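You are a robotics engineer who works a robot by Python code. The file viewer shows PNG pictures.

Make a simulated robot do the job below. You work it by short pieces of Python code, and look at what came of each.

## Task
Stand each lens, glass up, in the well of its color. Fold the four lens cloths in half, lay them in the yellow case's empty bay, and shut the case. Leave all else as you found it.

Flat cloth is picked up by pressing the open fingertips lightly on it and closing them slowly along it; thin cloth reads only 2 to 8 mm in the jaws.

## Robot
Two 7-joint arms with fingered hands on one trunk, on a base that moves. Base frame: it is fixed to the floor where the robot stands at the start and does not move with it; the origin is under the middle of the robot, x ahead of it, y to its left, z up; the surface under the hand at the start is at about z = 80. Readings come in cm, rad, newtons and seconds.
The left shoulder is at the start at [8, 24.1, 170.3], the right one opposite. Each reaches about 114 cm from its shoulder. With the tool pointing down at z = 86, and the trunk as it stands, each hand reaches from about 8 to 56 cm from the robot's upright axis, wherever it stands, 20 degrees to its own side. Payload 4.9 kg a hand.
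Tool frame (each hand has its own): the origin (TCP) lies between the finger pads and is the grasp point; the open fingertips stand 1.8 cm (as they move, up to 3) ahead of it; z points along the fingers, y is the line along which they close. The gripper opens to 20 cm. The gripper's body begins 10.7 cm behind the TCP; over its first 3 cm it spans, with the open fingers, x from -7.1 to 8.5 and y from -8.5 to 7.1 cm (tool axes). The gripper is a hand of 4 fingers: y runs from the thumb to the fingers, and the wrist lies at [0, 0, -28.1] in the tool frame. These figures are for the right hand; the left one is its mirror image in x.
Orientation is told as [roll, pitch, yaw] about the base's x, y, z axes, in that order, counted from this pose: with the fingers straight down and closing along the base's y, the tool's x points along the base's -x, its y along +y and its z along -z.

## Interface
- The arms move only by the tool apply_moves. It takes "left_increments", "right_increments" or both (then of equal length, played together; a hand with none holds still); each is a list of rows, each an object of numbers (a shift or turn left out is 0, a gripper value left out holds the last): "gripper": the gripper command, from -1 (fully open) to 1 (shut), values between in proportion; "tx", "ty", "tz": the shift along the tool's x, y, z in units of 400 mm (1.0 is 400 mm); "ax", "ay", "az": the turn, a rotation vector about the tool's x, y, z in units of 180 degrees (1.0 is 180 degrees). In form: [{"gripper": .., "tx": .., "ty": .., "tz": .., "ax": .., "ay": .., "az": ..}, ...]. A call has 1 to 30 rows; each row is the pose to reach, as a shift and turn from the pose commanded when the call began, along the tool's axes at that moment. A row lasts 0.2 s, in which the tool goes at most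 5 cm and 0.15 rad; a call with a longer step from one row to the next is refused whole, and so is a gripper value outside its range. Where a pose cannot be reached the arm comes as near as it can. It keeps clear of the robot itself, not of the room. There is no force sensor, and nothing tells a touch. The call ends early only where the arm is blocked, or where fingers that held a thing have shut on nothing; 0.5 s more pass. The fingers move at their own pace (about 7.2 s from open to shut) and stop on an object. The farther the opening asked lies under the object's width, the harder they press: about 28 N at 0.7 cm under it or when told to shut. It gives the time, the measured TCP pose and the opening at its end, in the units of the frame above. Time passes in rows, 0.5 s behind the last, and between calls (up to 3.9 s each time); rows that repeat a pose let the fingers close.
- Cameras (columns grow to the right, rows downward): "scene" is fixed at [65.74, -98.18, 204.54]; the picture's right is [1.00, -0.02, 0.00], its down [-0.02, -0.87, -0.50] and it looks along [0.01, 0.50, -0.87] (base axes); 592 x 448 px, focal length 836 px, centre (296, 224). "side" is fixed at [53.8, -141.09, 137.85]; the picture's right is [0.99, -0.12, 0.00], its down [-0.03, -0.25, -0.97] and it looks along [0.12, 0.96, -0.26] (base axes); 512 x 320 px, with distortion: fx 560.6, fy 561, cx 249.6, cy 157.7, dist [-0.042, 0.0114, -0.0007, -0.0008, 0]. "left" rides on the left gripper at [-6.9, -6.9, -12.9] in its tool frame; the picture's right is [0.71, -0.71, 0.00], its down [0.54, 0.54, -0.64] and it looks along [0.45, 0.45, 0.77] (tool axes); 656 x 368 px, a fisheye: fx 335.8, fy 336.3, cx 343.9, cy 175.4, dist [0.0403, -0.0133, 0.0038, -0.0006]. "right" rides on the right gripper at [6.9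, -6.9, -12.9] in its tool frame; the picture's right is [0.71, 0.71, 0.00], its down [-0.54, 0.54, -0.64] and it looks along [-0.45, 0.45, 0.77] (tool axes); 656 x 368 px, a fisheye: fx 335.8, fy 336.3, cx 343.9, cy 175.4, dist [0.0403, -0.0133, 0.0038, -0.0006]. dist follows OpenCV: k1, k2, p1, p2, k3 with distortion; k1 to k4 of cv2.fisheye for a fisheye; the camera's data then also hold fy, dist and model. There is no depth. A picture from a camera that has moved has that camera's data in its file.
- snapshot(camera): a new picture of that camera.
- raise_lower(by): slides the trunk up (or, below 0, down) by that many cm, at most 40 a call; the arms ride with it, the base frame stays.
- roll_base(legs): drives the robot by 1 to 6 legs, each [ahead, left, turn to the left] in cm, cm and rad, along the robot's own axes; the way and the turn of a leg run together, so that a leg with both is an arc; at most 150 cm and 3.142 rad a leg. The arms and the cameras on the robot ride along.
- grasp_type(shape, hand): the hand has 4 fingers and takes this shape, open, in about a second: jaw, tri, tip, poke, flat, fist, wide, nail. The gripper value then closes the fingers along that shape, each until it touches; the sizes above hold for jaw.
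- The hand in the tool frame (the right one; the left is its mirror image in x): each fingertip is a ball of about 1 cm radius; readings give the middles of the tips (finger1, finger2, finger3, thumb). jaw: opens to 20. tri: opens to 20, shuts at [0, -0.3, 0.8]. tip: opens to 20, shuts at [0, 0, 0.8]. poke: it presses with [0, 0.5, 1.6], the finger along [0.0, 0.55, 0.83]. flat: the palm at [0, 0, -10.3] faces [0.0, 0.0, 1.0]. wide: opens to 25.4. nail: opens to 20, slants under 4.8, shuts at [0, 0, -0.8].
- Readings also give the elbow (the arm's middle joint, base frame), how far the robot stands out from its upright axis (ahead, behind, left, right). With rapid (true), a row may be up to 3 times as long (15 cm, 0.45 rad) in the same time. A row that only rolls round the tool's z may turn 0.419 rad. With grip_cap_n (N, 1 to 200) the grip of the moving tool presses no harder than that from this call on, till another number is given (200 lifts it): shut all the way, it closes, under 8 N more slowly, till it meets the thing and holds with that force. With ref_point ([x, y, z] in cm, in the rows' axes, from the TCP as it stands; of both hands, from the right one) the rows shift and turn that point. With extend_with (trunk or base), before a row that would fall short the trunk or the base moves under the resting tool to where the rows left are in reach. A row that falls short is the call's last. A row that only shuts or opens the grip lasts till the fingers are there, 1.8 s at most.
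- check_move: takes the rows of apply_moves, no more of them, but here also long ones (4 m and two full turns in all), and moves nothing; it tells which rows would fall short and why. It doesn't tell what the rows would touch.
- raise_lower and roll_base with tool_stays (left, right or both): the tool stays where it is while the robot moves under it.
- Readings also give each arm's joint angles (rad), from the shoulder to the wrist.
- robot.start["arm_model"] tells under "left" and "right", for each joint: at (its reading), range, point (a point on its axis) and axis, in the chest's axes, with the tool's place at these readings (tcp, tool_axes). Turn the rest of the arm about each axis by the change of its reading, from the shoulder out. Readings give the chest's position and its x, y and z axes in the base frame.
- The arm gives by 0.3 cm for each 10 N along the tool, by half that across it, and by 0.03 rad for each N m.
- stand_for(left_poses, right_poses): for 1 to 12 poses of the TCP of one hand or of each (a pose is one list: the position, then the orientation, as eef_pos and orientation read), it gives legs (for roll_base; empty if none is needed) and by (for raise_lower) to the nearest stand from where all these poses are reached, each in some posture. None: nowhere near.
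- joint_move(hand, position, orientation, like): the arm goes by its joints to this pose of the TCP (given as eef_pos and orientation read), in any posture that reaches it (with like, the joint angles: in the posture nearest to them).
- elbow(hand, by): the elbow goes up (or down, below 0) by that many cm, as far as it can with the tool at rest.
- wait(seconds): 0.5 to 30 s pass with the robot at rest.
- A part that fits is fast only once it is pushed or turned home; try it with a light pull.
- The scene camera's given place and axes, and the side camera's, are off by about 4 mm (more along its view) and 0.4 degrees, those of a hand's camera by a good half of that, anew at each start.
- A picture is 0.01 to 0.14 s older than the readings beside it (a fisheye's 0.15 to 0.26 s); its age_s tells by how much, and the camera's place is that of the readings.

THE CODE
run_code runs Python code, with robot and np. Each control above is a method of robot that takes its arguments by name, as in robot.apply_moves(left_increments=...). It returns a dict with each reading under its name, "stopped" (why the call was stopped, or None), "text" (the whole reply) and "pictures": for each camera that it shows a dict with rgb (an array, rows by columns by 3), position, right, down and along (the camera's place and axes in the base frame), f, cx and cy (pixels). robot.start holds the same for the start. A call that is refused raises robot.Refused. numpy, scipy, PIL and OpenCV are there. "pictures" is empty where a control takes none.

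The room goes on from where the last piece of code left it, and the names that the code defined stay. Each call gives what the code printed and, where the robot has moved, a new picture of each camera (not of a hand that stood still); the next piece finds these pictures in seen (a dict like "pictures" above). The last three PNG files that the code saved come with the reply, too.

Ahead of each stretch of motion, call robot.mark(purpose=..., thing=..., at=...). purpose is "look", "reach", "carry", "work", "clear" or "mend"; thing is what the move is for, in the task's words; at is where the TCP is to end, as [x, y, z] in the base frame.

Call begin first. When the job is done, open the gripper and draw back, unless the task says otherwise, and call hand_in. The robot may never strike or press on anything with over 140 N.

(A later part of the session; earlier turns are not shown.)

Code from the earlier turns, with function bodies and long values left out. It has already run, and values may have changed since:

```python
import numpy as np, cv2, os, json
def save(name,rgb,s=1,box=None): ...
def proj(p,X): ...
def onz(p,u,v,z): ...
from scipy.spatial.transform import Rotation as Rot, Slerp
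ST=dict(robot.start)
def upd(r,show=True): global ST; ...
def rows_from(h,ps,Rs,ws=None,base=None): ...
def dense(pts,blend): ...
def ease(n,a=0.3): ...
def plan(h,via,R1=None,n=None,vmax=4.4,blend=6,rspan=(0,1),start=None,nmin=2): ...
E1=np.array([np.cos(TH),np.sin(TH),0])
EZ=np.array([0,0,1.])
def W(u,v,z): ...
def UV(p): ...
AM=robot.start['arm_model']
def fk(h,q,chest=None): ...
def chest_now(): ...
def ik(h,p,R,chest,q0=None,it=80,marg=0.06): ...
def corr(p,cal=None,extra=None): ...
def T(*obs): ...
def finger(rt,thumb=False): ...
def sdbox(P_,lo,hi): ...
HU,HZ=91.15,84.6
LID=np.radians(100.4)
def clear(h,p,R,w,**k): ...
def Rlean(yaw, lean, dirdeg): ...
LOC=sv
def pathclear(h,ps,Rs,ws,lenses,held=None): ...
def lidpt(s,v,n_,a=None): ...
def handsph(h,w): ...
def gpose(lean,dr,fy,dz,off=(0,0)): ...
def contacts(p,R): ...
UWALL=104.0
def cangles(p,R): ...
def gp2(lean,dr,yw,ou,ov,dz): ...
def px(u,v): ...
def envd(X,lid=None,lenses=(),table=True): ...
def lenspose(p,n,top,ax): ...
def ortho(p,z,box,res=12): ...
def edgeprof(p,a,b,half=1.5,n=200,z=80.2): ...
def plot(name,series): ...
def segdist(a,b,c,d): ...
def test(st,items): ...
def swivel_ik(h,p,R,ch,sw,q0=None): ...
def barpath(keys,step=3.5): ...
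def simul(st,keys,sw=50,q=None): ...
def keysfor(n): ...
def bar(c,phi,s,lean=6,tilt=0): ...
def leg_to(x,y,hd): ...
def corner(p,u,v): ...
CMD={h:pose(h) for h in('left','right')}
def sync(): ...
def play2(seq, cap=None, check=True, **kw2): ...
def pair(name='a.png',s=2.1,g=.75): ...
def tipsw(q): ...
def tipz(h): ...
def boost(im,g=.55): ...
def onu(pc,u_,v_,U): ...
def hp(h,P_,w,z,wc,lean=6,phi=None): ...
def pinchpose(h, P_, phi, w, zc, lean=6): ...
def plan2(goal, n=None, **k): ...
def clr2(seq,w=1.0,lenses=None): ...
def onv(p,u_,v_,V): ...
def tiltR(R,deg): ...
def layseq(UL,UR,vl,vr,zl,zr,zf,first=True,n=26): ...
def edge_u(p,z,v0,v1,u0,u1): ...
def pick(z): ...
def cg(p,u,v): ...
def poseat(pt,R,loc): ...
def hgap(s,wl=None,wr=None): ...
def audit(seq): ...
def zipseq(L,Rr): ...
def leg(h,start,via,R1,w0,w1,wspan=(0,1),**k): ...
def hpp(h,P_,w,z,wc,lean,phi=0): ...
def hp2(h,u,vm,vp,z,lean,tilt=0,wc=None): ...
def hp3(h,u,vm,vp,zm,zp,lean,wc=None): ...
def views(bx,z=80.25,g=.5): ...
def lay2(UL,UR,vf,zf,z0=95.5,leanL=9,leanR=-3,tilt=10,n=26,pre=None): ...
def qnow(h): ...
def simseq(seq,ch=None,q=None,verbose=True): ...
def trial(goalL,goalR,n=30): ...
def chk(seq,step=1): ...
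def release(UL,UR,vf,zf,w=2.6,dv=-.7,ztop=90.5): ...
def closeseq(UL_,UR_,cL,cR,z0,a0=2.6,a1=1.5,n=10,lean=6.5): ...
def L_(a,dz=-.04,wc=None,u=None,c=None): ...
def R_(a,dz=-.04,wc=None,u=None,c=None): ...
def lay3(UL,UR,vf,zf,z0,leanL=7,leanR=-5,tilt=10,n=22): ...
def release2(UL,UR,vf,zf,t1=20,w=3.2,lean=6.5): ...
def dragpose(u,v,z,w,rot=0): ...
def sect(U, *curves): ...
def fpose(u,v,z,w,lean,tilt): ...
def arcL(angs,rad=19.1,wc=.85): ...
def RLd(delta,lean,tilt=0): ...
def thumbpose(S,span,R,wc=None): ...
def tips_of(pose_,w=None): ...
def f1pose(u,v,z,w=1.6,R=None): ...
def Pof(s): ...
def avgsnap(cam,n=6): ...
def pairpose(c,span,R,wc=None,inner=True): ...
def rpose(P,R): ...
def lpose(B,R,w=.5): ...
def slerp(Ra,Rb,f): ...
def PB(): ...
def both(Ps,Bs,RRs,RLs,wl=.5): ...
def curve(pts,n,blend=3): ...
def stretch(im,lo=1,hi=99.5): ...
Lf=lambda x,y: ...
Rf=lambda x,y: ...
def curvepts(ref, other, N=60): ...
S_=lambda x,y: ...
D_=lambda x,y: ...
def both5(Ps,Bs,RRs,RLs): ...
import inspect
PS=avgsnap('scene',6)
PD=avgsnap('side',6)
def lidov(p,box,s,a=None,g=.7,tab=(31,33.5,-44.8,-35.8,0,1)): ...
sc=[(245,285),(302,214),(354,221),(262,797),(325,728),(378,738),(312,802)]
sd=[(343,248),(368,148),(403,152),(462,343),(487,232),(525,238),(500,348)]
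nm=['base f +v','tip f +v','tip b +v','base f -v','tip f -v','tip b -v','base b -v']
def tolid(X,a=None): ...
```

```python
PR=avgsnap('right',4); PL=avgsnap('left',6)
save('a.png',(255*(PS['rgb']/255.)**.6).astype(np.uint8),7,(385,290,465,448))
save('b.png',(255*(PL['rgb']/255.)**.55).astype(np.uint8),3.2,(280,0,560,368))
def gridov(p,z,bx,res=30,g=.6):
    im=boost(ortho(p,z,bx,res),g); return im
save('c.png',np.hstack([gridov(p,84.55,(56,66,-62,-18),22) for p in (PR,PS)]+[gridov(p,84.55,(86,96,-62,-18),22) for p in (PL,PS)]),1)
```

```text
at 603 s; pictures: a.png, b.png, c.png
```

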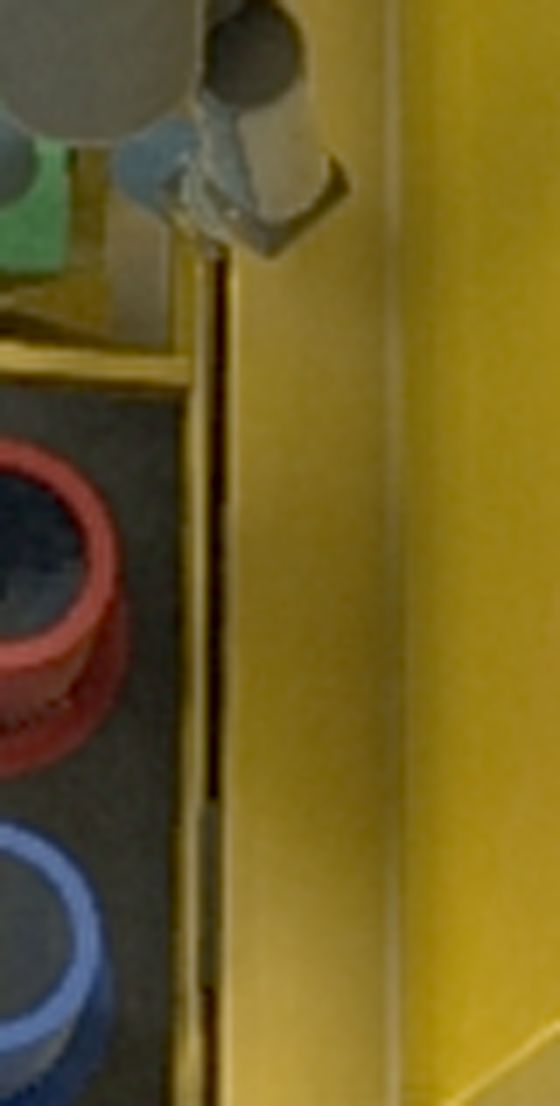

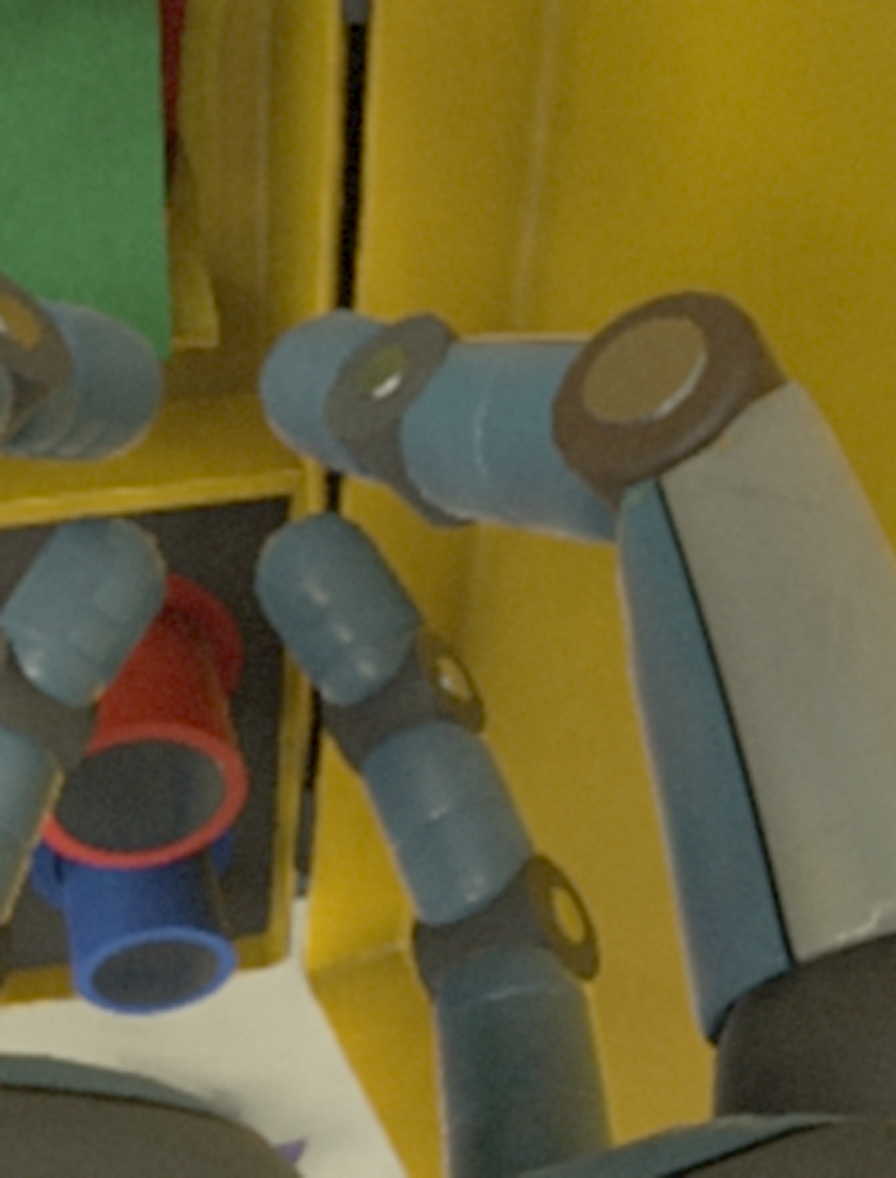

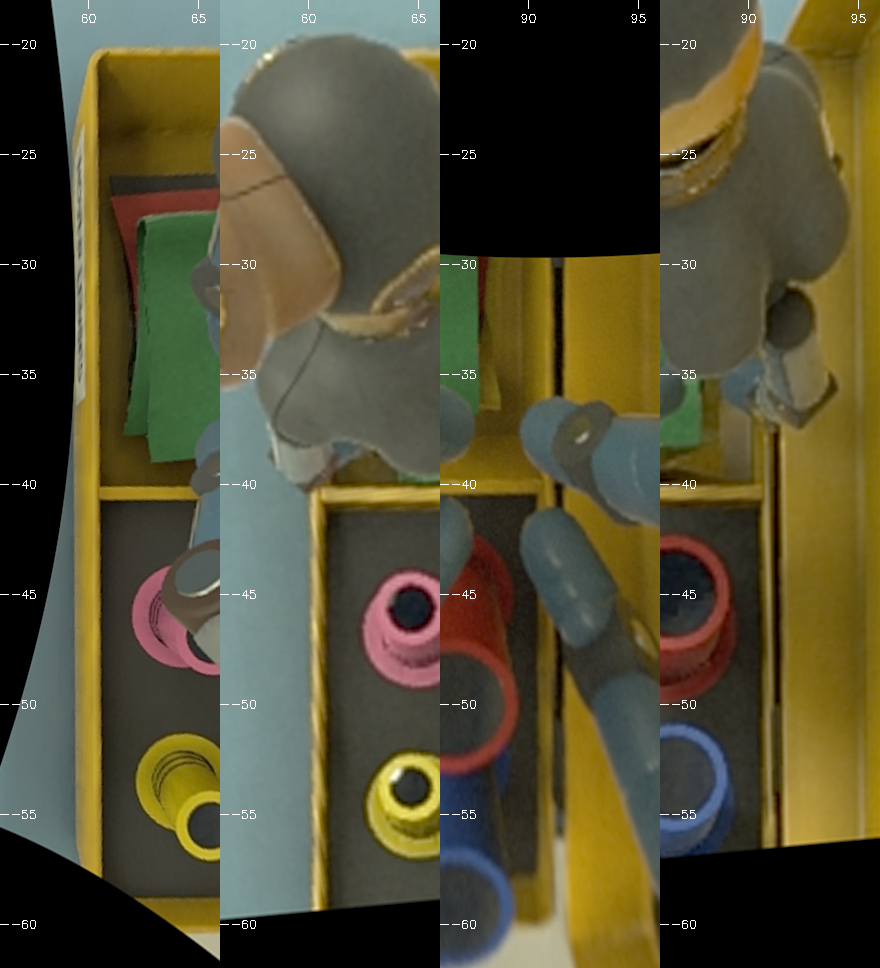

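```python
HU=91.4; HZ=84.6; LID=np.radians(100.)
src=inspect.getsource(envd); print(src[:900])
SF,STIP,NC,VC=31.3,33.5,.55,-40.1
def bof(a):  # hand pitch for lid angle (deg)
    return float(np.interp(a,[0,10,30,60,80,100],[14,19,33,60,75,80]))
def tabpose(a,yaw,sc=None,ds=0,dn=0,phi=0,b=None,v=None):
    b=bof(a) if b is None else b
    R=Rlean(yaw,90-b,180)
    if phi: 
        nrm=E1*np.sin(np.radians(b))+EZ*np.cos(np.radians(b)); R=Rot.from_rotvec(nrm*np.radians(phi)).as_matrix()@R
    if sc is None: sc=np.interp(a,[0,30,60,80,100],[32.8,32.7,32.7,32.65,32.55])
    c=lidpt(sc+ds,VC if v is None else v,NC+dn,np.radians(a))
    return c-R@np.array([0,0,.8]),R
c0,Rc0=chest_now()
for yaw in (45,-135):
  for dz in (0,6,12,18):
    ch=(c0+[0,0,dz],Rc0); q=qnow('right').copy(); q[6]+= 0
    out=[]
    # lead in
    pa,Ra=tabpose(100,yaw,ds=3)
    ps_,Rs_=plan('right',[W(72,-39,108),pa],Ra,start=CMD['right'])
    w0=0
    for p,R in zip(ps_,Rs_): q,e,pts=ik('right',p,R,ch,q,it=30,marg=.04); w0=max(w0,e)
    lo,hi=np.array(AM['right']['range']).T
    print('yaw',yaw,'dz',dz,'lead err',round(w0,1),q.round(2))
    for a in np.arange(100,-1,-5):
        p,R=tabpose(a,yaw); q,e,pts=ik('right',p,R,ch,q,it=40,marg=.04)
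        if a%25==0: print('    a',a,'err',round(e,1),q.round(2),'lim',round(np.minimum(q-lo,hi-q).min(),2),'elbow',UV(pts[3]).round(0))
```

```text
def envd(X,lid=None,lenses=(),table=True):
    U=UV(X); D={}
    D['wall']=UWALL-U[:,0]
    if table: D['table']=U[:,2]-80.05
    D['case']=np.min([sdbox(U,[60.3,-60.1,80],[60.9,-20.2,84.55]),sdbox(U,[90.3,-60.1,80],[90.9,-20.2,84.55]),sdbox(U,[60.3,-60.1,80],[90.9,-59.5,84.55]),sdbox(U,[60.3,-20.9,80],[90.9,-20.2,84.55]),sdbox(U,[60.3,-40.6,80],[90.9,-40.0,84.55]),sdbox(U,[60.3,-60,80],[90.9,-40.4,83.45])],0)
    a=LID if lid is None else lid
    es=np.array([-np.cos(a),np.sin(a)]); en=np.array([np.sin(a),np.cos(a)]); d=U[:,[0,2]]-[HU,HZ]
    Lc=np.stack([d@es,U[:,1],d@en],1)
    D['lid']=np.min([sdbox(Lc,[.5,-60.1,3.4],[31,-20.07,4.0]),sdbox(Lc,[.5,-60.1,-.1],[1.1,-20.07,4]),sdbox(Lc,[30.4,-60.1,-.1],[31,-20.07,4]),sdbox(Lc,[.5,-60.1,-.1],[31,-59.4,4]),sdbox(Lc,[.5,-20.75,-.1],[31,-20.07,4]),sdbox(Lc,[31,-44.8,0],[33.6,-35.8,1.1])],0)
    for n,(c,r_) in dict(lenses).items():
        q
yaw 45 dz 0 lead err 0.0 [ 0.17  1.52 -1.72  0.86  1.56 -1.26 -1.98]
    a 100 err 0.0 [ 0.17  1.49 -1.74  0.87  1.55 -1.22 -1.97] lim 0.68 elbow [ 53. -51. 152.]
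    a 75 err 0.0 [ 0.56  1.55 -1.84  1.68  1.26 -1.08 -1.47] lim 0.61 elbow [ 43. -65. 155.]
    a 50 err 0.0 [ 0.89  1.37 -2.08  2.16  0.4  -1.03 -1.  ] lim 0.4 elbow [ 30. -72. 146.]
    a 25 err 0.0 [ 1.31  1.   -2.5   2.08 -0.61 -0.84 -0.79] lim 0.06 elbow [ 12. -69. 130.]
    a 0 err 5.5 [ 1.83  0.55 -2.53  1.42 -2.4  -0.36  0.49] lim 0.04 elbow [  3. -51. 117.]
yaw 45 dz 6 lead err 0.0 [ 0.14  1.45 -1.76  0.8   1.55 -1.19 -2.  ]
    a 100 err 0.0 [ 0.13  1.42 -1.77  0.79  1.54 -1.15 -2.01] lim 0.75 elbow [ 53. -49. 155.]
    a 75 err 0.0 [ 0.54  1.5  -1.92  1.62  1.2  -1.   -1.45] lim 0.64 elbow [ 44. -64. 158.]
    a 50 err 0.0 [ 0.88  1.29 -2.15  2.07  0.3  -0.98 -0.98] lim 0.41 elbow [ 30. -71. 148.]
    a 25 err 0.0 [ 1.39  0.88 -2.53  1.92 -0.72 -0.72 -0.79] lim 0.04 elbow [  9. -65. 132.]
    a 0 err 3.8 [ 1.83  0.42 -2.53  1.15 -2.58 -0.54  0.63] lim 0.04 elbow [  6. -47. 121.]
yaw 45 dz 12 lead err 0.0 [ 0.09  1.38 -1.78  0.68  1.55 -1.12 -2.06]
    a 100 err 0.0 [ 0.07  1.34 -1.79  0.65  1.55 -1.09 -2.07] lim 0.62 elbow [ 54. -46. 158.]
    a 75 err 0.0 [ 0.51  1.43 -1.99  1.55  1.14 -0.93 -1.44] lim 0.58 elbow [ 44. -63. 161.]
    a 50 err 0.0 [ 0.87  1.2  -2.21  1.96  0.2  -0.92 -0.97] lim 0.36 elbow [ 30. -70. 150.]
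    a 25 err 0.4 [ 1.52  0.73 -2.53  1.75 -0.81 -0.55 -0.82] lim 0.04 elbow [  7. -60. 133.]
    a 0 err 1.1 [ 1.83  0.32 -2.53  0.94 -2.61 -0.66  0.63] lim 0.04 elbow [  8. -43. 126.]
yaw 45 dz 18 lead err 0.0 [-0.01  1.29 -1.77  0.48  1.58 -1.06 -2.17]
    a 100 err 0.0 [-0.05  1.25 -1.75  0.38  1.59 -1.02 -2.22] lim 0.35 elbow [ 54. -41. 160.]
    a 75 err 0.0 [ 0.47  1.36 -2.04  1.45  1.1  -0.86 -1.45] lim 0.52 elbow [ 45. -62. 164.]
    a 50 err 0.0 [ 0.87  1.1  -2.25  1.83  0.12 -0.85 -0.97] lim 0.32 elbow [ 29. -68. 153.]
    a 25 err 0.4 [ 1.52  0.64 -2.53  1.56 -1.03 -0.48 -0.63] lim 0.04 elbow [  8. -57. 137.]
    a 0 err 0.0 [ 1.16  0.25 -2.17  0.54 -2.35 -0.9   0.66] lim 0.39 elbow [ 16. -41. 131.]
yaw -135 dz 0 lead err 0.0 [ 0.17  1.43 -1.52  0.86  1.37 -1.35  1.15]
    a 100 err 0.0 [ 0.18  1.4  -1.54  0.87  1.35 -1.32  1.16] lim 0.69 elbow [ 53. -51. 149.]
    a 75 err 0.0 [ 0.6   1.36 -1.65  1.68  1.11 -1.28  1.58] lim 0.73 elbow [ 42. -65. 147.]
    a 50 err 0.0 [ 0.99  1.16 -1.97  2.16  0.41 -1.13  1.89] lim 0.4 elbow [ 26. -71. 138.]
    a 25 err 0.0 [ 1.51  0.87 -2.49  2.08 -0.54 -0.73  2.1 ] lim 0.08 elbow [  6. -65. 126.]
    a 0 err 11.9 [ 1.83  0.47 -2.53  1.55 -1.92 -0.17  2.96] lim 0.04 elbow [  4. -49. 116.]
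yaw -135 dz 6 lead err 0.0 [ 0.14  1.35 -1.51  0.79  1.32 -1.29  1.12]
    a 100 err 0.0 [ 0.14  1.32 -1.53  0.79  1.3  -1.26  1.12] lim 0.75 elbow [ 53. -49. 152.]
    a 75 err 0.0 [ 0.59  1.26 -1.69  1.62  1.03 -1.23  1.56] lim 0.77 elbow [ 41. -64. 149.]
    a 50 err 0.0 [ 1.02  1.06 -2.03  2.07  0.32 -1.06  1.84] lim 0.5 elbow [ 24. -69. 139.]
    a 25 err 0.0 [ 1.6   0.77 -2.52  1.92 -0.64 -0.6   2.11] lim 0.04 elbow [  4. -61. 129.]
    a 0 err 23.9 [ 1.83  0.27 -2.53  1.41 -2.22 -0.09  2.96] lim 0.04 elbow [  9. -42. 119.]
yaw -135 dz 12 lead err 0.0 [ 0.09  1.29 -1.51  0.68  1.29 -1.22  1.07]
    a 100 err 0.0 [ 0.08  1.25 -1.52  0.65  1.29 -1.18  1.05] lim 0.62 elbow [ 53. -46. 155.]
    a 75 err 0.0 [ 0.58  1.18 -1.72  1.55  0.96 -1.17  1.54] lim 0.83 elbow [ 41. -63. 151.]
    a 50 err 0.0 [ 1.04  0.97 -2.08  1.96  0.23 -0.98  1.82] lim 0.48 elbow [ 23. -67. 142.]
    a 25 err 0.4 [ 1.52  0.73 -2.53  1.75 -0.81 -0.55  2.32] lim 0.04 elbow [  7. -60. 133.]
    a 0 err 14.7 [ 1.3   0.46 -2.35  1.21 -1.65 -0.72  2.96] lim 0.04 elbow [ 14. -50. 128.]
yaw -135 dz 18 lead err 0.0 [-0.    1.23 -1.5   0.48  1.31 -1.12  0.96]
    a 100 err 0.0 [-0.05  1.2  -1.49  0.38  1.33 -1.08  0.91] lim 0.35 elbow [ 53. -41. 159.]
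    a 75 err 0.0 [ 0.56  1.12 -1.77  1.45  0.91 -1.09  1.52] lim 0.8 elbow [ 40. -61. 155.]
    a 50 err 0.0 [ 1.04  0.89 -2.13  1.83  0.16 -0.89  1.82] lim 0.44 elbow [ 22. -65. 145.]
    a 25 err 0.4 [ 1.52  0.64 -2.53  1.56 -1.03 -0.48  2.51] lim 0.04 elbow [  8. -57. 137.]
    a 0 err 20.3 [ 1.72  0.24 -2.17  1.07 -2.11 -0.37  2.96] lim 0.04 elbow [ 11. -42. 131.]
at 603 s; pictures: none, as the robot has not moved
```

```python
def envd(X,lid=None,lenses=(),table=True):
    U=UV(X); D={}
    D['wall']=UWALL-U[:,0]
    if table: D['table']=U[:,2]-80.05
    D['case']=np.min([sdbox(U,[60.1,-60.1,80],[60.7,-20.2,84.55]),sdbox(U,[90.5,-60.1,80],[91.1,-20.2,84.55]),sdbox(U,[60.1,-60.1,80],[91.1,-59.5,84.55]),sdbox(U,[60.1,-20.9,80],[91.1,-20.2,84.55]),sdbox(U,[60.3,-40.6,80],[90.9,-40.0,84.55]),sdbox(U,[60.3,-60,80],[90.9,-40.4,83.45])],0)
    a=LID if lid is None else lid
    es=np.array([-np.cos(a),np.sin(a)]); en=np.array([np.sin(a),np.cos(a)]); d=U[:,[0,2]]-[HU,HZ]
    Lc=np.stack([d@es,U[:,1],d@en],1)
    D['lid']=np.min([sdbox(Lc,[.3,-60.1,3.4],[SF,-20.07,4.0]),sdbox(Lc,[.3,-60.1,0],[1.,-20.07,4]),sdbox(Lc,[30.7,-60.1,0],[SF,-20.07,4]),sdbox(Lc,[.3,-60.1,0],[SF,-59.4,4]),sdbox(Lc,[.3,-20.75,0],[SF,-20.07,4])],0)
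    D['tab']=sdbox(Lc,[SF,-44.1,.15],[STIP,-36.1,.95])
    for n,(c,r_) in dict(lenses).items():
        q=np.stack([np.linalg.norm(X[:,:2]-c[:2],axis=1)-r_,X[:,2]-c[2]],1)
        D[n]=np.linalg.norm(np.maximum(q,0),axis=1)+np.minimum(q.max(1),0)
    return D
print('UWALL',UWALL)
for yaw in (45,-135):
    pa,Ra=tabpose(100,yaw,ds=3)
    ps_,Rs_=plan('right',[W(72,-39,108),pa],Ra,start=CMD['right'],n=7)
    seq=[{'right':(p,R,3)} for p,R in zip(ps_,Rs_)]+[{'right':tabpose(a,yaw)+(2,)} for a in np.arange(100,-1,-5)]
    print(yaw,len(seq)); print(chk(seq))
for a in (100,90,80,60,30,10,0):
    p,R=tabpose(a,45); c=clear('right',p,R,2.2,lid=np.radians(a)); print(a,bof(a),UV(p).round(1),c)
for dz in (-10,0,10,18):
    ch=(c0+[0,0,dz],Rc0)
    for sw in (0,20,40,60,80,100,120):
        p,R=tabpose(0,45); q,e=swivel_ik('right',p,R,ch,sw); pts=fk('right',q,ch)[2]
        print(dz,sw,round(e,1),q.round(2),UV(pts[3]).round(0))
```

```text
UWALL 104.0
45 28
right hand would fall short: row 3, 4, 5, 6, 7, 8, 9, 10, 11, 12, 13, 14, 15, 16, 25, 26, 27, 28 (row 3: the arm would meet the other arm; short by 3.9 cm and 0.14 rad; another posture of the arm reaches the last pose; with extend_with the robot looks for a place from which the rows are in reach)
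right fingertips at the last pose, as now bent (base frame): [[53.2, -48.0, 83.5], [53.6, -44.6, 83.5], [54.4, -44.6, 86.9], [54.1, -48.1, 86.9]]
-135 28
right hand would fall short: row 3, 4, 5, 6, 7, 8, 9, 10, 11, 12, 13, 14, 15, 16, 25, 26, 27, 28 (row 3: the arm would meet the other arm; short by 1.8 cm and 0.07 rad; another posture of the arm reaches the last pose; with extend_with the robot looks for a place from which the rows are in reach)
right fingertips at the last pose, as now bent (base frame): [[54.4, -44.6, 86.9], [54.0, -48.0, 86.8], [53.2, -48.0, 83.5], [53.6, -44.5, 83.5]]
100 80.0 [ 97.5 -40.1 117.3] {'wall': 1.65, 'table': 35.25, 'case': 31.15, 'lid': 0.12, 'tab': -0.0}
90 77.5 [ 91.8 -40.1 118. ] {'wall': 7.56, 'table': 35.83, 'case': 31.33, 'lid': 0.33, 'tab': 0.05}
80 75.0 [ 86.1 -40.1 117.6] {'wall': 13.51, 'table': 35.42, 'case': 30.93, 'lid': 0.48, 'tab': 0.08}
60 60.0 [ 75.1 -40.1 113.9] {'wall': 25.69, 'table': 31.4, 'case': 26.92, 'lid': 0.4, 'tab': 0.08}
30 33.0 [ 62.7 -40.1 101.9] {'wall': 38.84, 'table': 18.76, 'case': 14.26, 'lid': 0.32, 'tab': 0.08}
10 19.0 [ 58.5 -40.1  91.1] {'wall': 43.29, 'table': 7.19, 'case': 4.04, 'lid': 0.23, 'tab': 0.07}
0 14.0 [ 57.8 -40.1  85.3] {'wall': 44.04, 'table': 0.95, 'case': 0.86, 'lid': 0.14, 'tab': 0.04}
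-10 0 5.7 [ 1.73  0.75 -2.53  1.84 -1.24 -0.35 -0.54] [  1. -59. 112.]
-10 20 5.7 [ 1.72  0.76 -2.53  1.84 -1.24 -0.36 -0.54] [  1. -59. 112.]
-10 40 5.7 [ 1.71  0.76 -2.53  1.84 -1.24 -0.37 -0.53] [  1. -59. 112.]
-10 60 5.7 [ 1.7   0.77 -2.53  1.84 -1.24 -0.38 -0.52] [  2. -60. 113.]
-10 80 5.7 [ 1.68  0.78 -2.53  1.84 -1.24 -0.39 -0.51] [  2. -60. 113.]
-10 100 5.7 [ 1.67  0.78 -2.53  1.84 -1.24 -0.4  -0.51] [  2. -60. 113.]
-10 120 5.7 [ 1.66  0.79 -2.53  1.84 -1.24 -0.41 -0.5 ] [  2. -61. 113.]
0 0 0.0 [ 0.05 -0.43 -0.01  1.53 -1.07  0.42 -1.42] [ -2. -27. 115.]
0 20 0.0 [-0.49 -0.46  0.22  1.53 -0.26  0.26 -2.02] [ -4. -36. 115.]
0 40 0.0 [-0.96 -0.53  0.38  1.53  0.8   0.33 -2.87] [ -3. -45. 117.]
0 60 0.2 [-1.08 -0.55  0.41  1.53  0.96  0.39 -2.96] [ -2. -48. 117.]
0 80 0.4 [-1.12 -0.56  0.42  1.52  0.98  0.41 -2.96] [ -1. -49. 117.]
0 100 0.7 [-1.16 -0.57  0.43  1.51  1.    0.43 -2.96] [ -1. -50. 117.]
0 120 0.9 [-1.2  -0.58  0.44  1.51  1.03  0.46 -2.96] [ -0. -51. 118.]
10 0 0.0 [ 0.05 -0.27 -0.01  1.11 -0.7   0.59 -1.84] [  5. -30. 123.]
10 20 0.0 [-0.58 -0.3   0.29  1.11 -0.12  0.51 -2.17] [  3. -36. 123.]
10 40 0.0 [-1.08 -0.37  0.47  1.11  0.49  0.55 -2.55] [  4. -43. 124.]
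10 60 0.0 [-1.47 -0.45  0.53  1.11  0.99  0.68 -2.79] [  7. -49. 125.]
10 80 0.0 [-1.79 -0.54  0.51  1.11  1.36  0.85 -2.9 ] [ 12. -53. 127.]
10 100 0.1 [-1.83 -0.56  0.5   1.12  1.4   0.87 -2.9 ] [ 13. -53. 127.]
10 120 0.2 [-1.83 -0.56  0.5   1.12  1.4   0.87 -2.9 ] [ 13. -54. 127.]
18 0 0.0 [ 0.15 -0.02 -0.11  0.53 -0.49  0.86 -2.12] [ 15. -34. 130.]
18 20 0.0 [ 1.66  0.08 -1.96  0.53 -0.07  0.83 -2.24] [ 15. -36. 130.]
18 40 0.0 [ 1.38  0.17 -2.01  0.53  0.35  0.85 -2.36] [ 15. -39. 131.]
18 60 0.2 [-1.83 -0.22  0.98  0.57  0.61  0.85 -2.45] [ 15. -41. 131.]
18 80 0.0 [ 0.97  0.31 -2.3   0.53  1.13  0.97 -2.54] [ 18. -43. 132.]
18 100 0.7 [-1.83 -0.27  0.85  0.63  0.78  0.85 -2.51] [ 14. -43. 131.]
18 120 0.9 [-1.83 -0.29  0.81  0.65  0.83  0.85 -2.53] [ 14. -43. 131.]
at 603 s; pictures: scene, side
```

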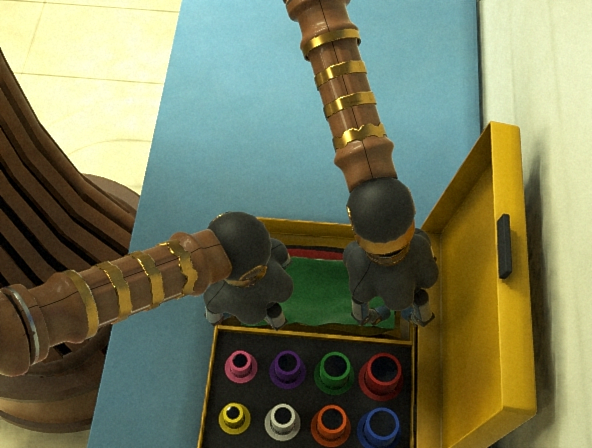

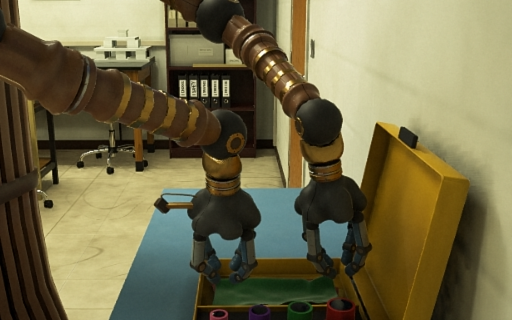

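```python
lo,hi=np.array(AM['right']['range']).T
def runarc(q,ch,yaw,verbose=False,**k):
    we=0;wl=9;dq=0
    for a in np.arange(100,-1,-2.5):
        p,R=tabpose(a,yaw,**k); qn,e,pts=ik('right',p,R,ch,q,it=40,marg=.02); dq=max(dq,np.abs(qn-q).max() if a<100 else 0); q=qn
        we=max(we,e); wl=min(wl,np.minimum(q-lo,hi-q).min())
        if verbose and a%12.5==0: print('    a',a,round(e,1),q.round(2),UV(pts[3]).round(0))
    return round(we,1),round(wl,2),round(dq,2),q.round(2),UV(pts[3]).round(0)
for yaw in (45,-135):
  for dz in (0,8,15):
    ch=(c0+[0,0,dz],Rc0)
    for sw in (0,15,30,45,60,75):
        p,R=tabpose(100,yaw); q,e=swivel_ik('right',p,R,ch,sw,q0=np.array([.1,1.2,-np.radians(sw),.8,np.radians(sw),-1.4,-1.6 if yaw==45 else 1.5]))
        print(yaw,dz,sw,round(e,1),q.round(2),'->',*runarc(q,ch,yaw))
```

```text
45 0 0 0.0 [-0.24  1.01  0.    0.87  0.02 -1.7  -2.44] -> 0.0 0.08 0.11 [-0.9  -0.52  0.36  1.53  0.69  0.31 -2.79] [ -3. -44. 116.]
45 0 15 0.0 [-0.12  1.03 -0.3   0.87  0.27 -1.69 -2.33] -> 0.0 0.02 0.12 [-0.95 -0.53  0.37  1.53  0.77  0.33 -2.84] [ -3. -45. 116.]
45 0 30 0.0 [-0.01  1.07 -0.6   0.87  0.51 -1.64 -2.22] -> 0.0 0.02 0.15 [-0.95 -0.53  0.37  1.53  0.77  0.33 -2.84] [ -3. -45. 116.]
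45 0 45 0.0 [ 0.08  1.14 -0.88  0.87  0.75 -1.57 -2.13] -> 0.0 0.02 0.29 [-0.95 -0.53  0.37  1.53  0.77  0.33 -2.84] [ -3. -45. 116.]
45 0 60 0.0 [ 0.14  1.23 -1.14  0.87  0.98 -1.49 -2.06] -> 5.1 0.02 0.38 [ 1.85  0.55 -2.55  1.44 -2.36 -0.36  0.44] [  2. -51. 117.]
45 0 75 0.0 [ 0.17  1.33 -1.39  0.87  1.21 -1.39 -2.  ] -> 5.1 0.02 0.38 [ 1.85  0.55 -2.55  1.44 -2.36 -0.36  0.44] [  2. -51. 117.]
45 8 0 0.0 [-0.24  0.97  0.    0.75  0.02 -1.54 -2.45] -> 0.0 0.08 0.13 [-1.13 -0.42  0.46  1.21  0.66  0.52 -2.67] [  3. -45. 123.]
45 8 15 0.0 [-0.14  0.99 -0.31  0.75  0.26 -1.53 -2.35] -> 0.0 0.02 0.14 [-1.17 -0.43  0.47  1.21  0.71  0.53 -2.7 ] [  3. -45. 123.]
45 8 30 0.0 [-0.04  1.03 -0.6   0.75  0.49 -1.49 -2.25] -> 0.0 0.02 0.16 [-1.17 -0.43  0.47  1.21  0.71  0.53 -2.7 ] [  3. -45. 123.]
45 8 45 0.0 [ 0.04  1.09 -0.89  0.75  0.73 -1.44 -2.17] -> 0.0 0.02 0.26 [-1.17 -0.43  0.47  1.21  0.71  0.53 -2.7 ] [  3. -45. 123.]
45 8 60 0.0 [ 0.09  1.17 -1.15  0.75  0.96 -1.36 -2.11] -> 4.1 0.02 0.47 [ 1.85  0.39 -2.55  1.09 -2.58 -0.58  0.61] [  6. -46. 122.]
45 8 75 0.0 [ 0.12  1.25 -1.41  0.75  1.19 -1.28 -2.06] -> 4.1 0.02 0.47 [ 1.85  0.39 -2.55  1.09 -2.58 -0.58  0.61] [  6. -46. 122.]
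45 15 0 0.0 [-0.24  0.99  0.    0.55  0.02 -1.36 -2.45] -> 0.0 0.02 0.18 [-1.44 -0.29  0.68  0.82  0.59  0.73 -2.52] [ 10. -43. 128.]
45 15 15 0.0 [-0.16  1.   -0.3   0.55  0.25 -1.35 -2.37] -> 0.0 0.02 0.18 [-1.44 -0.29  0.68  0.82  0.59  0.73 -2.52] [ 10. -43. 128.]
45 15 30 0.0 [-0.09  1.03 -0.59  0.55  0.49 -1.32 -2.3 ] -> 0.0 0.02 0.18 [-1.44 -0.29  0.68  0.82  0.59  0.73 -2.52] [ 10. -43. 128.]
45 15 45 0.0 [-0.03  1.07 -0.87  0.55  0.72 -1.28 -2.24] -> 0.0 0.02 0.19 [-1.44 -0.29  0.68  0.82  0.59  0.73 -2.52] [ 10. -43. 128.]
45 15 60 0.0 [ 0.01  1.13 -1.14  0.55  0.96 -1.23 -2.19] -> 2.7 0.02 0.45 [ 1.77  0.27 -2.47  0.82 -2.64 -0.71  0.66] [ 10. -42. 128.]
45 15 75 0.0 [ 0.03  1.19 -1.4   0.55  1.19 -1.16 -2.15] -> 2.7 0.02 0.45 [ 1.77  0.27 -2.47  0.82 -2.64 -0.71  0.66] [ 10. -42. 128.]
-135 0 0 0.0 [-0.24  1.01  0.    0.87  0.02 -1.7   0.7 ] -> 0.0 0.08 0.11 [-0.9  -0.52  0.36  1.53  0.69  0.31  0.35] [ -3. -44. 116.]
-135 0 15 0.0 [-0.12  1.03 -0.3   0.87  0.27 -1.69  0.81] -> 0.0 0.1 0.47 [-1.21 -0.59  0.43  1.53  1.15  0.46  0.05] [ -0. -51. 118.]
-135 0 30 0.0 [-0.01  1.07 -0.6   0.87  0.51 -1.64  0.92] -> 0.0 0.15 0.17 [ 0.4  -0.45 -0.16  1.53  1.81 -0.57 -1.3 ] [  1. -22. 115.]
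-135 0 45 0.0 [ 0.08  1.14 -0.88  0.87  0.75 -1.57  1.01] -> 0.0 0.25 0.29 [ 0.81 -0.49 -0.31  1.53  1.58 -0.77 -1.26] [  6. -16. 116.]
-135 0 60 0.0 [ 0.14  1.23 -1.14  0.87  0.98 -1.49  1.08] -> 6.3 0.02 0.53 [ 1.32  0.75 -2.55  1.52 -1.39 -0.7   2.98] [ 12. -61. 122.]
-135 0 75 0.0 [ 0.17  1.33 -1.39  0.87  1.21 -1.39  1.14] -> 6.3 0.02 0.53 [ 1.32  0.75 -2.55  1.52 -1.39 -0.7   2.98] [ 12. -61. 122.]
-135 8 0 0.0 [-0.24  0.97  0.    0.75  0.02 -1.54  0.7 ] -> 0.0 0.23 0.13 [-1.13 -0.42  0.46  1.21  0.66  0.52  0.47] [  3. -45. 123.]
-135 8 15 0.0 [-0.14  0.99 -0.31  0.75  0.26 -1.53  0.79] -> 0.0 0.25 0.53 [-1.43 -0.49  0.5   1.21  1.04  0.64  0.28] [  6. -50. 124.]
-135 8 30 0.0 [-0.04  1.03 -0.6   0.75  0.49 -1.49  0.89] -> 0.0 0.29 0.2 [ 0.49 -0.33 -0.21  1.21  2.05 -0.66 -1.61] [  6. -25. 121.]
-135 8 45 0.0 [ 0.04  1.09 -0.89  0.75  0.73 -1.44  0.97] -> 0.0 0.38 0.26 [ 0.89 -0.37 -0.37  1.21  1.78 -0.81 -1.53] [  9. -21. 122.]
-135 8 60 0.0 [ 0.09  1.17 -1.15  0.75  0.96 -1.36  1.04] -> 14.7 0.02 0.59 [ 1.85  0.31 -2.55  1.31 -2.11 -0.3   2.98] [  8. -43. 121.]
-135 8 75 0.0 [ 0.12  1.25 -1.41  0.75  1.19 -1.28  1.09] -> 15.9 0.02 0.64 [ 1.34  0.65 -2.55  1.34 -1.45 -0.77  2.98] [ 12. -57. 127.]
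-135 15 0 0.0 [-0.24  0.99  0.    0.55  0.02 -1.36  0.69] -> 0.0 0.38 0.18 [-1.44 -0.29  0.68  0.82  0.59  0.73  0.63] [ 10. -43. 128.]
-135 15 15 0.0 [-0.16  1.   -0.3   0.55  0.25 -1.35  0.77] -> 0.0 0.39 0.6 [ 0.3  -0.15 -0.17  0.82  2.45 -0.75 -1.96] [ 10. -31. 127.]
-135 15 30 0.0 [-0.09  1.03 -0.59  0.55  0.49 -1.32  0.84] -> 0.0 0.42 0.23 [ 0.58 -0.16 -0.33  0.82  2.31 -0.78 -1.91] [ 11. -29. 127.]
-135 15 45 0.0 [-0.03  1.07 -0.87  0.55  0.72 -1.28  0.9 ] -> 0.0 0.49 0.19 [ 0.98 -0.2  -0.54  0.82  2.08 -0.85 -1.84] [ 13. -27. 127.]
-135 15 60 0.0 [ 0.01  1.13 -1.14  0.55  0.96 -1.23  0.95] -> 20.7 0.02 0.74 [ 0.9   0.75 -2.55  1.14 -1.01 -1.07  2.98] [ 23. -59. 137.]
-135 15 75 0.0 [ 0.03  1.19 -1.4   0.55  1.19 -1.16  0.99] -> 20.8 0.02 0.74 [ 0.91  0.75 -2.55  1.15 -1.   -1.08  2.98] [ 23. -59. 137.]
at 603 s; pictures: none, as the robot has not moved
```

```python
loL,hiL=np.array(AM['left']['range']).T
def runarcL(ch,yaw,verbose=False,phiend=0,phi0=0):
    q=qnow('left'); pa,Ra=tabpose(100,yaw,ds=3,phi=phi0)
    ps_,Rs_=plan('left',[W(84,-38,108),pa],Ra,start=CMD['left']); w0=0
    for p,R in zip(ps_,Rs_): q,e,pts=ik('left',p,R,ch,q,it=30,marg=.02); w0=max(w0,e)
    we=0;wl=9;dq=0;q4=9
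    for a in np.arange(100,-1,-2.5):
        p,R=tabpose(a,yaw,phi=phiend+(phi0-phiend)*a/100); qn,e,pts=ik('left',p,R,ch,q,it=40,marg=.02); dq=max(dq,np.abs(qn-q).max() if a<100 else 0); q=qn
        we=max(we,e); wl=min(wl,np.minimum(q-loL,hiL-q).min()); q4=min(q4,q[3])
        if verbose and a%12.5==0: print('    a',a,round(e,1),q.round(2),UV(pts[3]).round(0))
    return round(w0,1),round(we,1),round(wl,2),round(dq,2),q.round(2),UV(pts[3]).round(0)
for dz in (0,-5,-10,-15):
    print(dz,*runarcL((c0+[0,0,dz],Rc0),-225,verbose=dz in(0,-10)))
print({k:v for k,v in ST.items() if 'stand' in k or 'ahead' in k or 'out' in k})
```

```text
a 100.0 0.0 [-0.04  1.39 -1.47  0.65  1.23 -1.4  -1.32] [ 68.  -7. 149.]
    a 87.5 0.0 [ 0.11  1.37 -1.53  1.1   1.15 -1.47 -1.02] [ 70.  -1. 148.]
    a 75.0 0.0 [ 0.16  1.36 -1.6   1.39  1.03 -1.51 -0.76] [ 70.   1. 147.]
    a 62.5 0.0 [ 0.14  1.33 -1.71  1.6   0.84 -1.58 -0.5 ] [ 70.   0. 145.]
    a 50.0 0.0 [ 0.06  1.28 -1.84  1.7   0.64 -1.69 -0.27] [ 68.  -3. 143.]
    a 37.5 0.0 [-0.08  1.2  -1.98  1.65  0.46 -1.8  -0.09] [ 64.  -7. 139.]
    a 25.0 0.0 [-0.24  1.08 -2.07  1.48  0.33 -1.87  0.04] [ 58. -11. 134.]
    a 12.5 0.0 [-0.43  0.95 -2.11  1.19  0.25 -1.86  0.12] [ 51. -14. 129.]
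    a 0.0 0.0 [-0.7   0.79 -2.06  0.71  0.23 -1.71  0.17] [ 40. -15. 124.]
0 0.0 0.0 0.13 0.13 [-0.7   0.79 -2.06  0.71  0.23 -1.71  0.17] [ 40. -15. 124.]
-5 0.0 0.0 0.06 0.11 [-0.57  0.89 -2.14  0.98  0.26 -1.85  0.17] [ 46. -16. 122.]
    a 100.0 0.0 [-0.01  1.5  -1.43  0.72  1.26 -1.52 -1.3 ] [ 69.  -6. 144.]
    a 87.5 0.0 [ 0.12  1.48 -1.46  1.14  1.22 -1.58 -1.02] [ 71.  -1. 143.]
    a 75.0 0.0 [ 0.17  1.46 -1.51  1.44  1.13 -1.62 -0.77] [ 71.   1. 142.]
    a 62.5 0.0 [ 0.15  1.45 -1.61  1.67  0.97 -1.68 -0.52] [ 71.   1. 141.]
    a 50.0 0.0 [ 0.07  1.41 -1.75  1.8   0.78 -1.78 -0.28] [ 69.  -3. 139.]
    a 37.5 0.0 [-0.06  1.34 -1.91  1.81  0.6  -1.9  -0.1 ] [ 66.  -8. 135.]
    a 25.0 0.0 [-0.21  1.25 -2.05  1.69  0.46 -1.98  0.04] [ 62. -12. 131.]
    a 12.5 0.0 [-0.38  1.17 -2.18  1.48  0.44 -1.99  0.18] [ 56. -16. 127.]
    a 0.0 0.0 [-0.53  1.02 -2.23  1.18  0.39 -1.94  0.22] [ 49. -17. 121.]
-10 0.0 0.0 0.02 0.11 [-0.53  1.02 -2.23  1.18  0.39 -1.94  0.22] [ 49. -17. 121.]
-15 0.0 0.0 0.02 0.11 [-0.55  1.18 -2.33  1.34  0.59 -1.97  0.32] [ 51. -20. 122.]
{'stands out': [87.0, 30.0, 32.0, 55.0], "left joints allow a turn about the tool's z of": [1.92, -4.363], "right joints allow a turn about the tool's z of": [3.665, -2.793]}
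at 603 s; pictures: none, as the robot has not moved
```

```python
YL=-225
def scof(a): return float(np.interp(a,[0,30,100],[32.8,32.72,32.7]))
ph,Rh=tabpose(100,YL,sc=32.7,ds=2.8)
L=leg('left',CMD['left'],[W(88,-39.3,116),W(93.5,-40.1,122.3),ph],Rh,3,5,wspan=(.5,.9),blend=5)
RREST=Rlean(-55,5,200); PREST=W(42,-66,101)
Rr=leg('right',CMD['right'],[W(62,-41,99),PREST],RREST,3,6,wspan=(.3,1),blend=6,n=len(L))
seqA=zipseq(L,Rr); audit(seqA); qA=simseq(seqA)
arc=[{'left':tabpose(a,YL,sc=scof(a))+(2.1,),'right':seqA[-1]['right']} for a in np.arange(100,-1,-5)]
simseq(arc,q=qA); print('hgap',min(hgap(s) for s in arc))
print(chk(seqA[1::2]+[seqA[-1]]+arc))
for s in seqA: 
    c=clear('left',*s['left'],lenses=LOC); print(UV(s['left'][0]).round(1),{k:c[k] for k in('wall','lid','tab')},UV(s['right'][0]).round(1))
```

```text
left (0.44, 'wall', 10) | right (4.82, 'case', 0) | hands 8.4 0 rows 11 step 4.71 0.032
err {'left': np.float64(0.0), 'right': np.float64(0.0)} gap 18.3 lim {'left': np.float64(0.51), 'right': np.float64(0.36)}
   left [-0.04  1.43 -1.46  0.64  1.24 -1.43 -1.33] elbow [ 68.  -7. 151.] shoulder [ 28.  13. 157.]
   right [ 1.46  1.48 -2.21  2.05  1.15 -0.98 -0.22] elbow [  6. -77. 150.] shoulder [ 12. -33. 157.]
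err {'left': np.float64(0.0), 'right': np.float64(0.0)} gap 26.4 lim {'left': np.float64(0.13), 'right': np.float64(0.36)}
   left [-0.7   0.79 -2.06  0.71  0.24 -1.71  0.17] elbow [ 40. -15. 124.] shoulder [ 28.  13. 157.]
   right [ 1.46  1.48 -2.21  2.05  1.15 -0.98 -0.22] elbow [  6. -77. 150.] shoulder [ 12. -33. 157.]
hgap 14.055251315437081
every row is in reach
left fingertips at the last pose, as now bent (base frame): [[53.6, -44.5, 83.4], [53.3, -48.0, 83.4], [54.1, -48.1, 86.8], [54.5, -44.6, 86.8]]
right fingertips at the last pose, as now bent (base frame): [[33.3, -68.0, 100.1], [36.6, -69.0, 100.4], [35.7, -72.4, 100.3], [32.4, -71.4, 100.0]]
[ 87.2 -36.5  92.1] {'wall': 11.67, 'lid': 4.75, 'tab': 9.25} [ 65.2 -37.7  91.5]
[ 87.3 -36.9  94.9] {'wall': 11.58, 'lid': 5.15, 'tab': 8.87} [ 64.  -38.9  94.2]
[ 87.4 -37.3  98.8] {'wall': 11.45, 'lid': 5.69, 'tab': 6.86} [ 62.  -41.1  97.4]
[ 87.6 -37.8 103. ] {'wall': 11.31, 'lid': 5.65, 'tab': 5.86} [ 59.3 -44.4  99.2]
[ 87.7 -38.3 107.2] {'wall': 11.18, 'lid': 4.31, 'tab': 4.98} [ 56.3 -48.1  99.6]
[ 87.9 -38.8 111.4] {'wall': 10.98, 'lid': 4.05, 'tab': 4.28} [ 53.4 -51.7  99.9]
[ 88.6 -39.3 115.5] {'wall': 10.1, 'lid': 4.13, 'tab': 4.22} [ 50.5 -55.4 100.2]
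[ 90.7 -39.7 119.1] {'wall': 7.86, 'lid': 4.02, 'tab': 3.34} [ 47.5 -59.1 100.4]
[ 94. -40. 121.] {'wall': 4.47, 'lid': 4.24, 'tab': 2.22} [ 44.8 -62.5 100.7]
[ 96.8 -40.1 120.7] {'wall': 1.58, 'lid': 3.68, 'tab': 2.19} [ 42.9 -64.9 100.9]
[ 98.  -40.1 120.3] {'wall': 0.44, 'lid': 2.79, 'tab': 1.24} [ 42. -66. 101.]
at 603 s; pictures: scene, side
```

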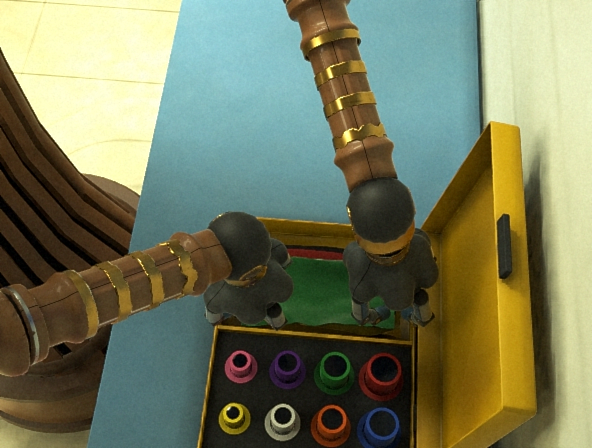

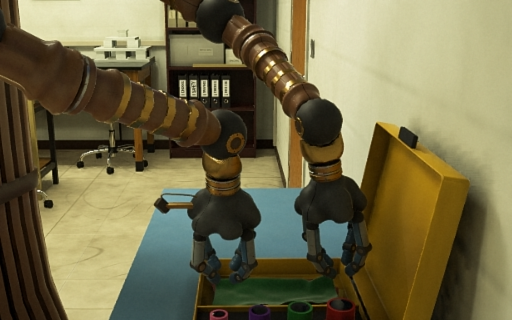

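```python
def bof(a): return float(np.interp(a,[0,10,30,60,80,100],[14,18,32,58,69,74]))
def scof(a): return float(np.interp(a,[0,30,70,100],[32.8,32.72,32.68,32.52]))
pg,Rg=tabpose(100,YL,sc=scof(100))
ph=pg-2.7*Rg[:,2]+0.45*E1
L=leg('left',CMD['left'],[W(87.6,-39.3,116),W(93,-40.1,121.8),ph],Rg,3,4.2,wspan=(.5,.9),blend=5)
Rr=leg('right',CMD['right'],[W(62,-41,99),PREST],RREST,3,6,wspan=(.3,1),blend=6,n=len(L))
seqA=zipseq(L,Rr); audit(seqA); qA=simseq(seqA)
arc=[{'left':tabpose(a,YL,sc=scof(a))+(2.1,),'right':seqA[-1]['right']} for a in np.arange(100,-1,-5)]
simseq(arc,q=qA)
print(chk(seqA[1::2]+[seqA[-1]]+arc))
for s in seqA[-5:]+[{'left':(ph+(pg-ph)*t,Rg,4.2)} for t in(.33,.66,1)]+[{'left':(pg,Rg,2.4)}]: 
    c=clear('left',*s['left'],lenses=LOC); print(UV(s['left'][0]).round(1),{k:c[k] for k in('wall','lid','tab')})
```

```text
left (1.38, 'tab', 10) | right (4.82, 'case', 0) | hands 8.3 0 rows 11 step 4.71 0.032
err {'left': np.float64(0.0), 'right': np.float64(0.0)} gap 18.2 lim {'left': np.float64(0.53), 'right': np.float64(0.36)}
   left [ 0.04  1.41 -1.51  0.87  1.15 -1.41 -1.17] elbow [ 69.  -4. 150.] shoulder [ 28.  13. 157.]
   right [ 1.46  1.48 -2.21  2.05  1.15 -0.98 -0.22] elbow [  6. -77. 150.] shoulder [ 12. -33. 157.]
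err {'left': np.float64(0.0), 'right': np.float64(0.0)} gap 26.4 lim {'left': np.float64(0.12), 'right': np.float64(0.36)}
   left [-0.7   0.79 -2.05  0.71  0.23 -1.71  0.17] elbow [ 40. -15. 124.] shoulder [ 28.  13. 157.]
   right [ 1.46  1.48 -2.21  2.05  1.15 -0.98 -0.22] elbow [  6. -77. 150.] shoulder [ 12. -33. 157.]
every row is in reach
left fingertips at the last pose, as now bent (base frame): [[53.6, -44.5, 83.4], [53.3, -48.0, 83.4], [54.1, -48.1, 86.8], [54.5, -44.6, 86.8]]
right fingertips at the last pose, as now bent (base frame): [[33.3, -68.0, 100.1], [36.6, -69.0, 100.4], [35.7, -72.4, 100.3], [32.4, -71.4, 100.0]]
[ 88.1 -39.2 115. ] {'wall': 11.07, 'lid': 4.74, 'tab': 4.88}
[ 90.1 -39.7 118.6] {'wall': 9.15, 'lid': 4.49, 'tab': 4.0}
[ 93.2 -40.  120.6] {'wall': 5.96, 'lid': 4.14, 'tab': 2.39}
[ 96.  -40.1 120.4] {'wall': 3.21, 'lid': 3.5, 'tab': 1.73}
[ 97.1 -40.1 119.9] {'wall': 2.12, 'lid': 2.51, 'tab': 1.38}
[ 97.2 -40.1 119. ] {'wall': 2.03, 'lid': 1.72, 'tab': 0.98}
[ 97.3 -40.1 118.2] {'wall': 1.93, 'lid': 1.01, 'tab': 0.56}
[ 97.4 -40.1 117.3] {'wall': 1.83, 'lid': 0.44, 'tab': 0.57}
[ 97.4 -40.1 117.3] {'wall': 2.26, 'lid': 0.0, 'tab': -0.0}
at 603 s; pictures: scene, side
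```

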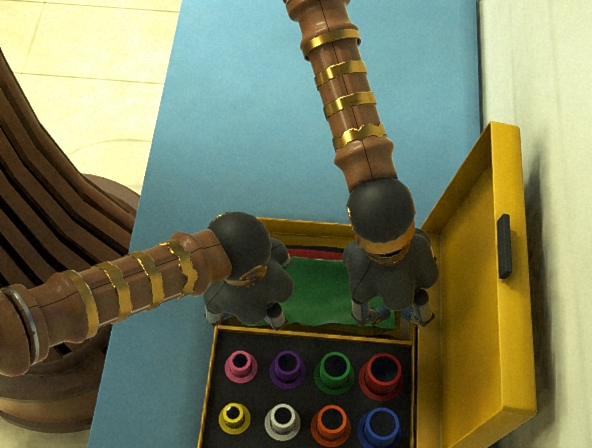

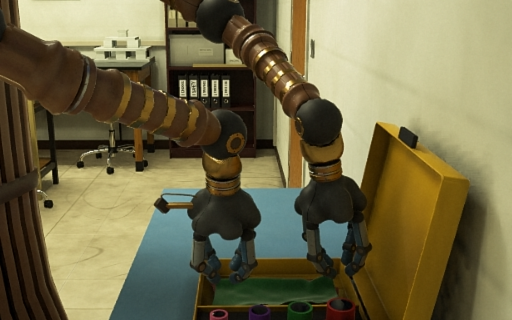

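```python
robot.mark(purpose='reach',thing="yellow case's lid",at=list(map(float,ph)))
play2(seqA,cap=8)
PS=avgsnap('scene',6); PD=avgsnap('side',4); PL=avgsnap('left',6)
save('a.png',(255*(PL['rgb']/255.)**.7).astype(np.uint8),2)
save('b.png',boost(ortho(PS,83,(57,95,-62,-17),24),.6),1)
save('c.png',(255*(PD['rgb']/255.)**.7).astype(np.uint8),6,(330,30,500,200))
```

```text
left t=606.2 uv=[ 97.07 -40.23 119.83] rpy=[-11.6  11.  127.4] w=4.08 err=[-0.   -0.13 -0.06] rot=[ 0.3  0.1 -0.1] chest z 156.98
     [[-3.14, -0.1, 0.8], [-0.02, 3.07, 0.77], [3.08, 0.05, 0.76], [-0.01, -3.08, 0.83]]
right t=606.2 uv=[ 41.97 -66.05 100.95] rpy=[  5.1  -1.2 -61.4] w=5.97 err=[-0.03 -0.05 -0.05] rot=[ 0.2 -0.2 -0.1] chest z 156.98
     [[4.03, -0.03, 0.76], [0.05, 4.01, 0.8], [-3.97, 0.02, 0.82], [-0.08, -3.99, 0.76]]
at 606 s; pictures: scene, right, left, side, a.png, b.png, c.png
```

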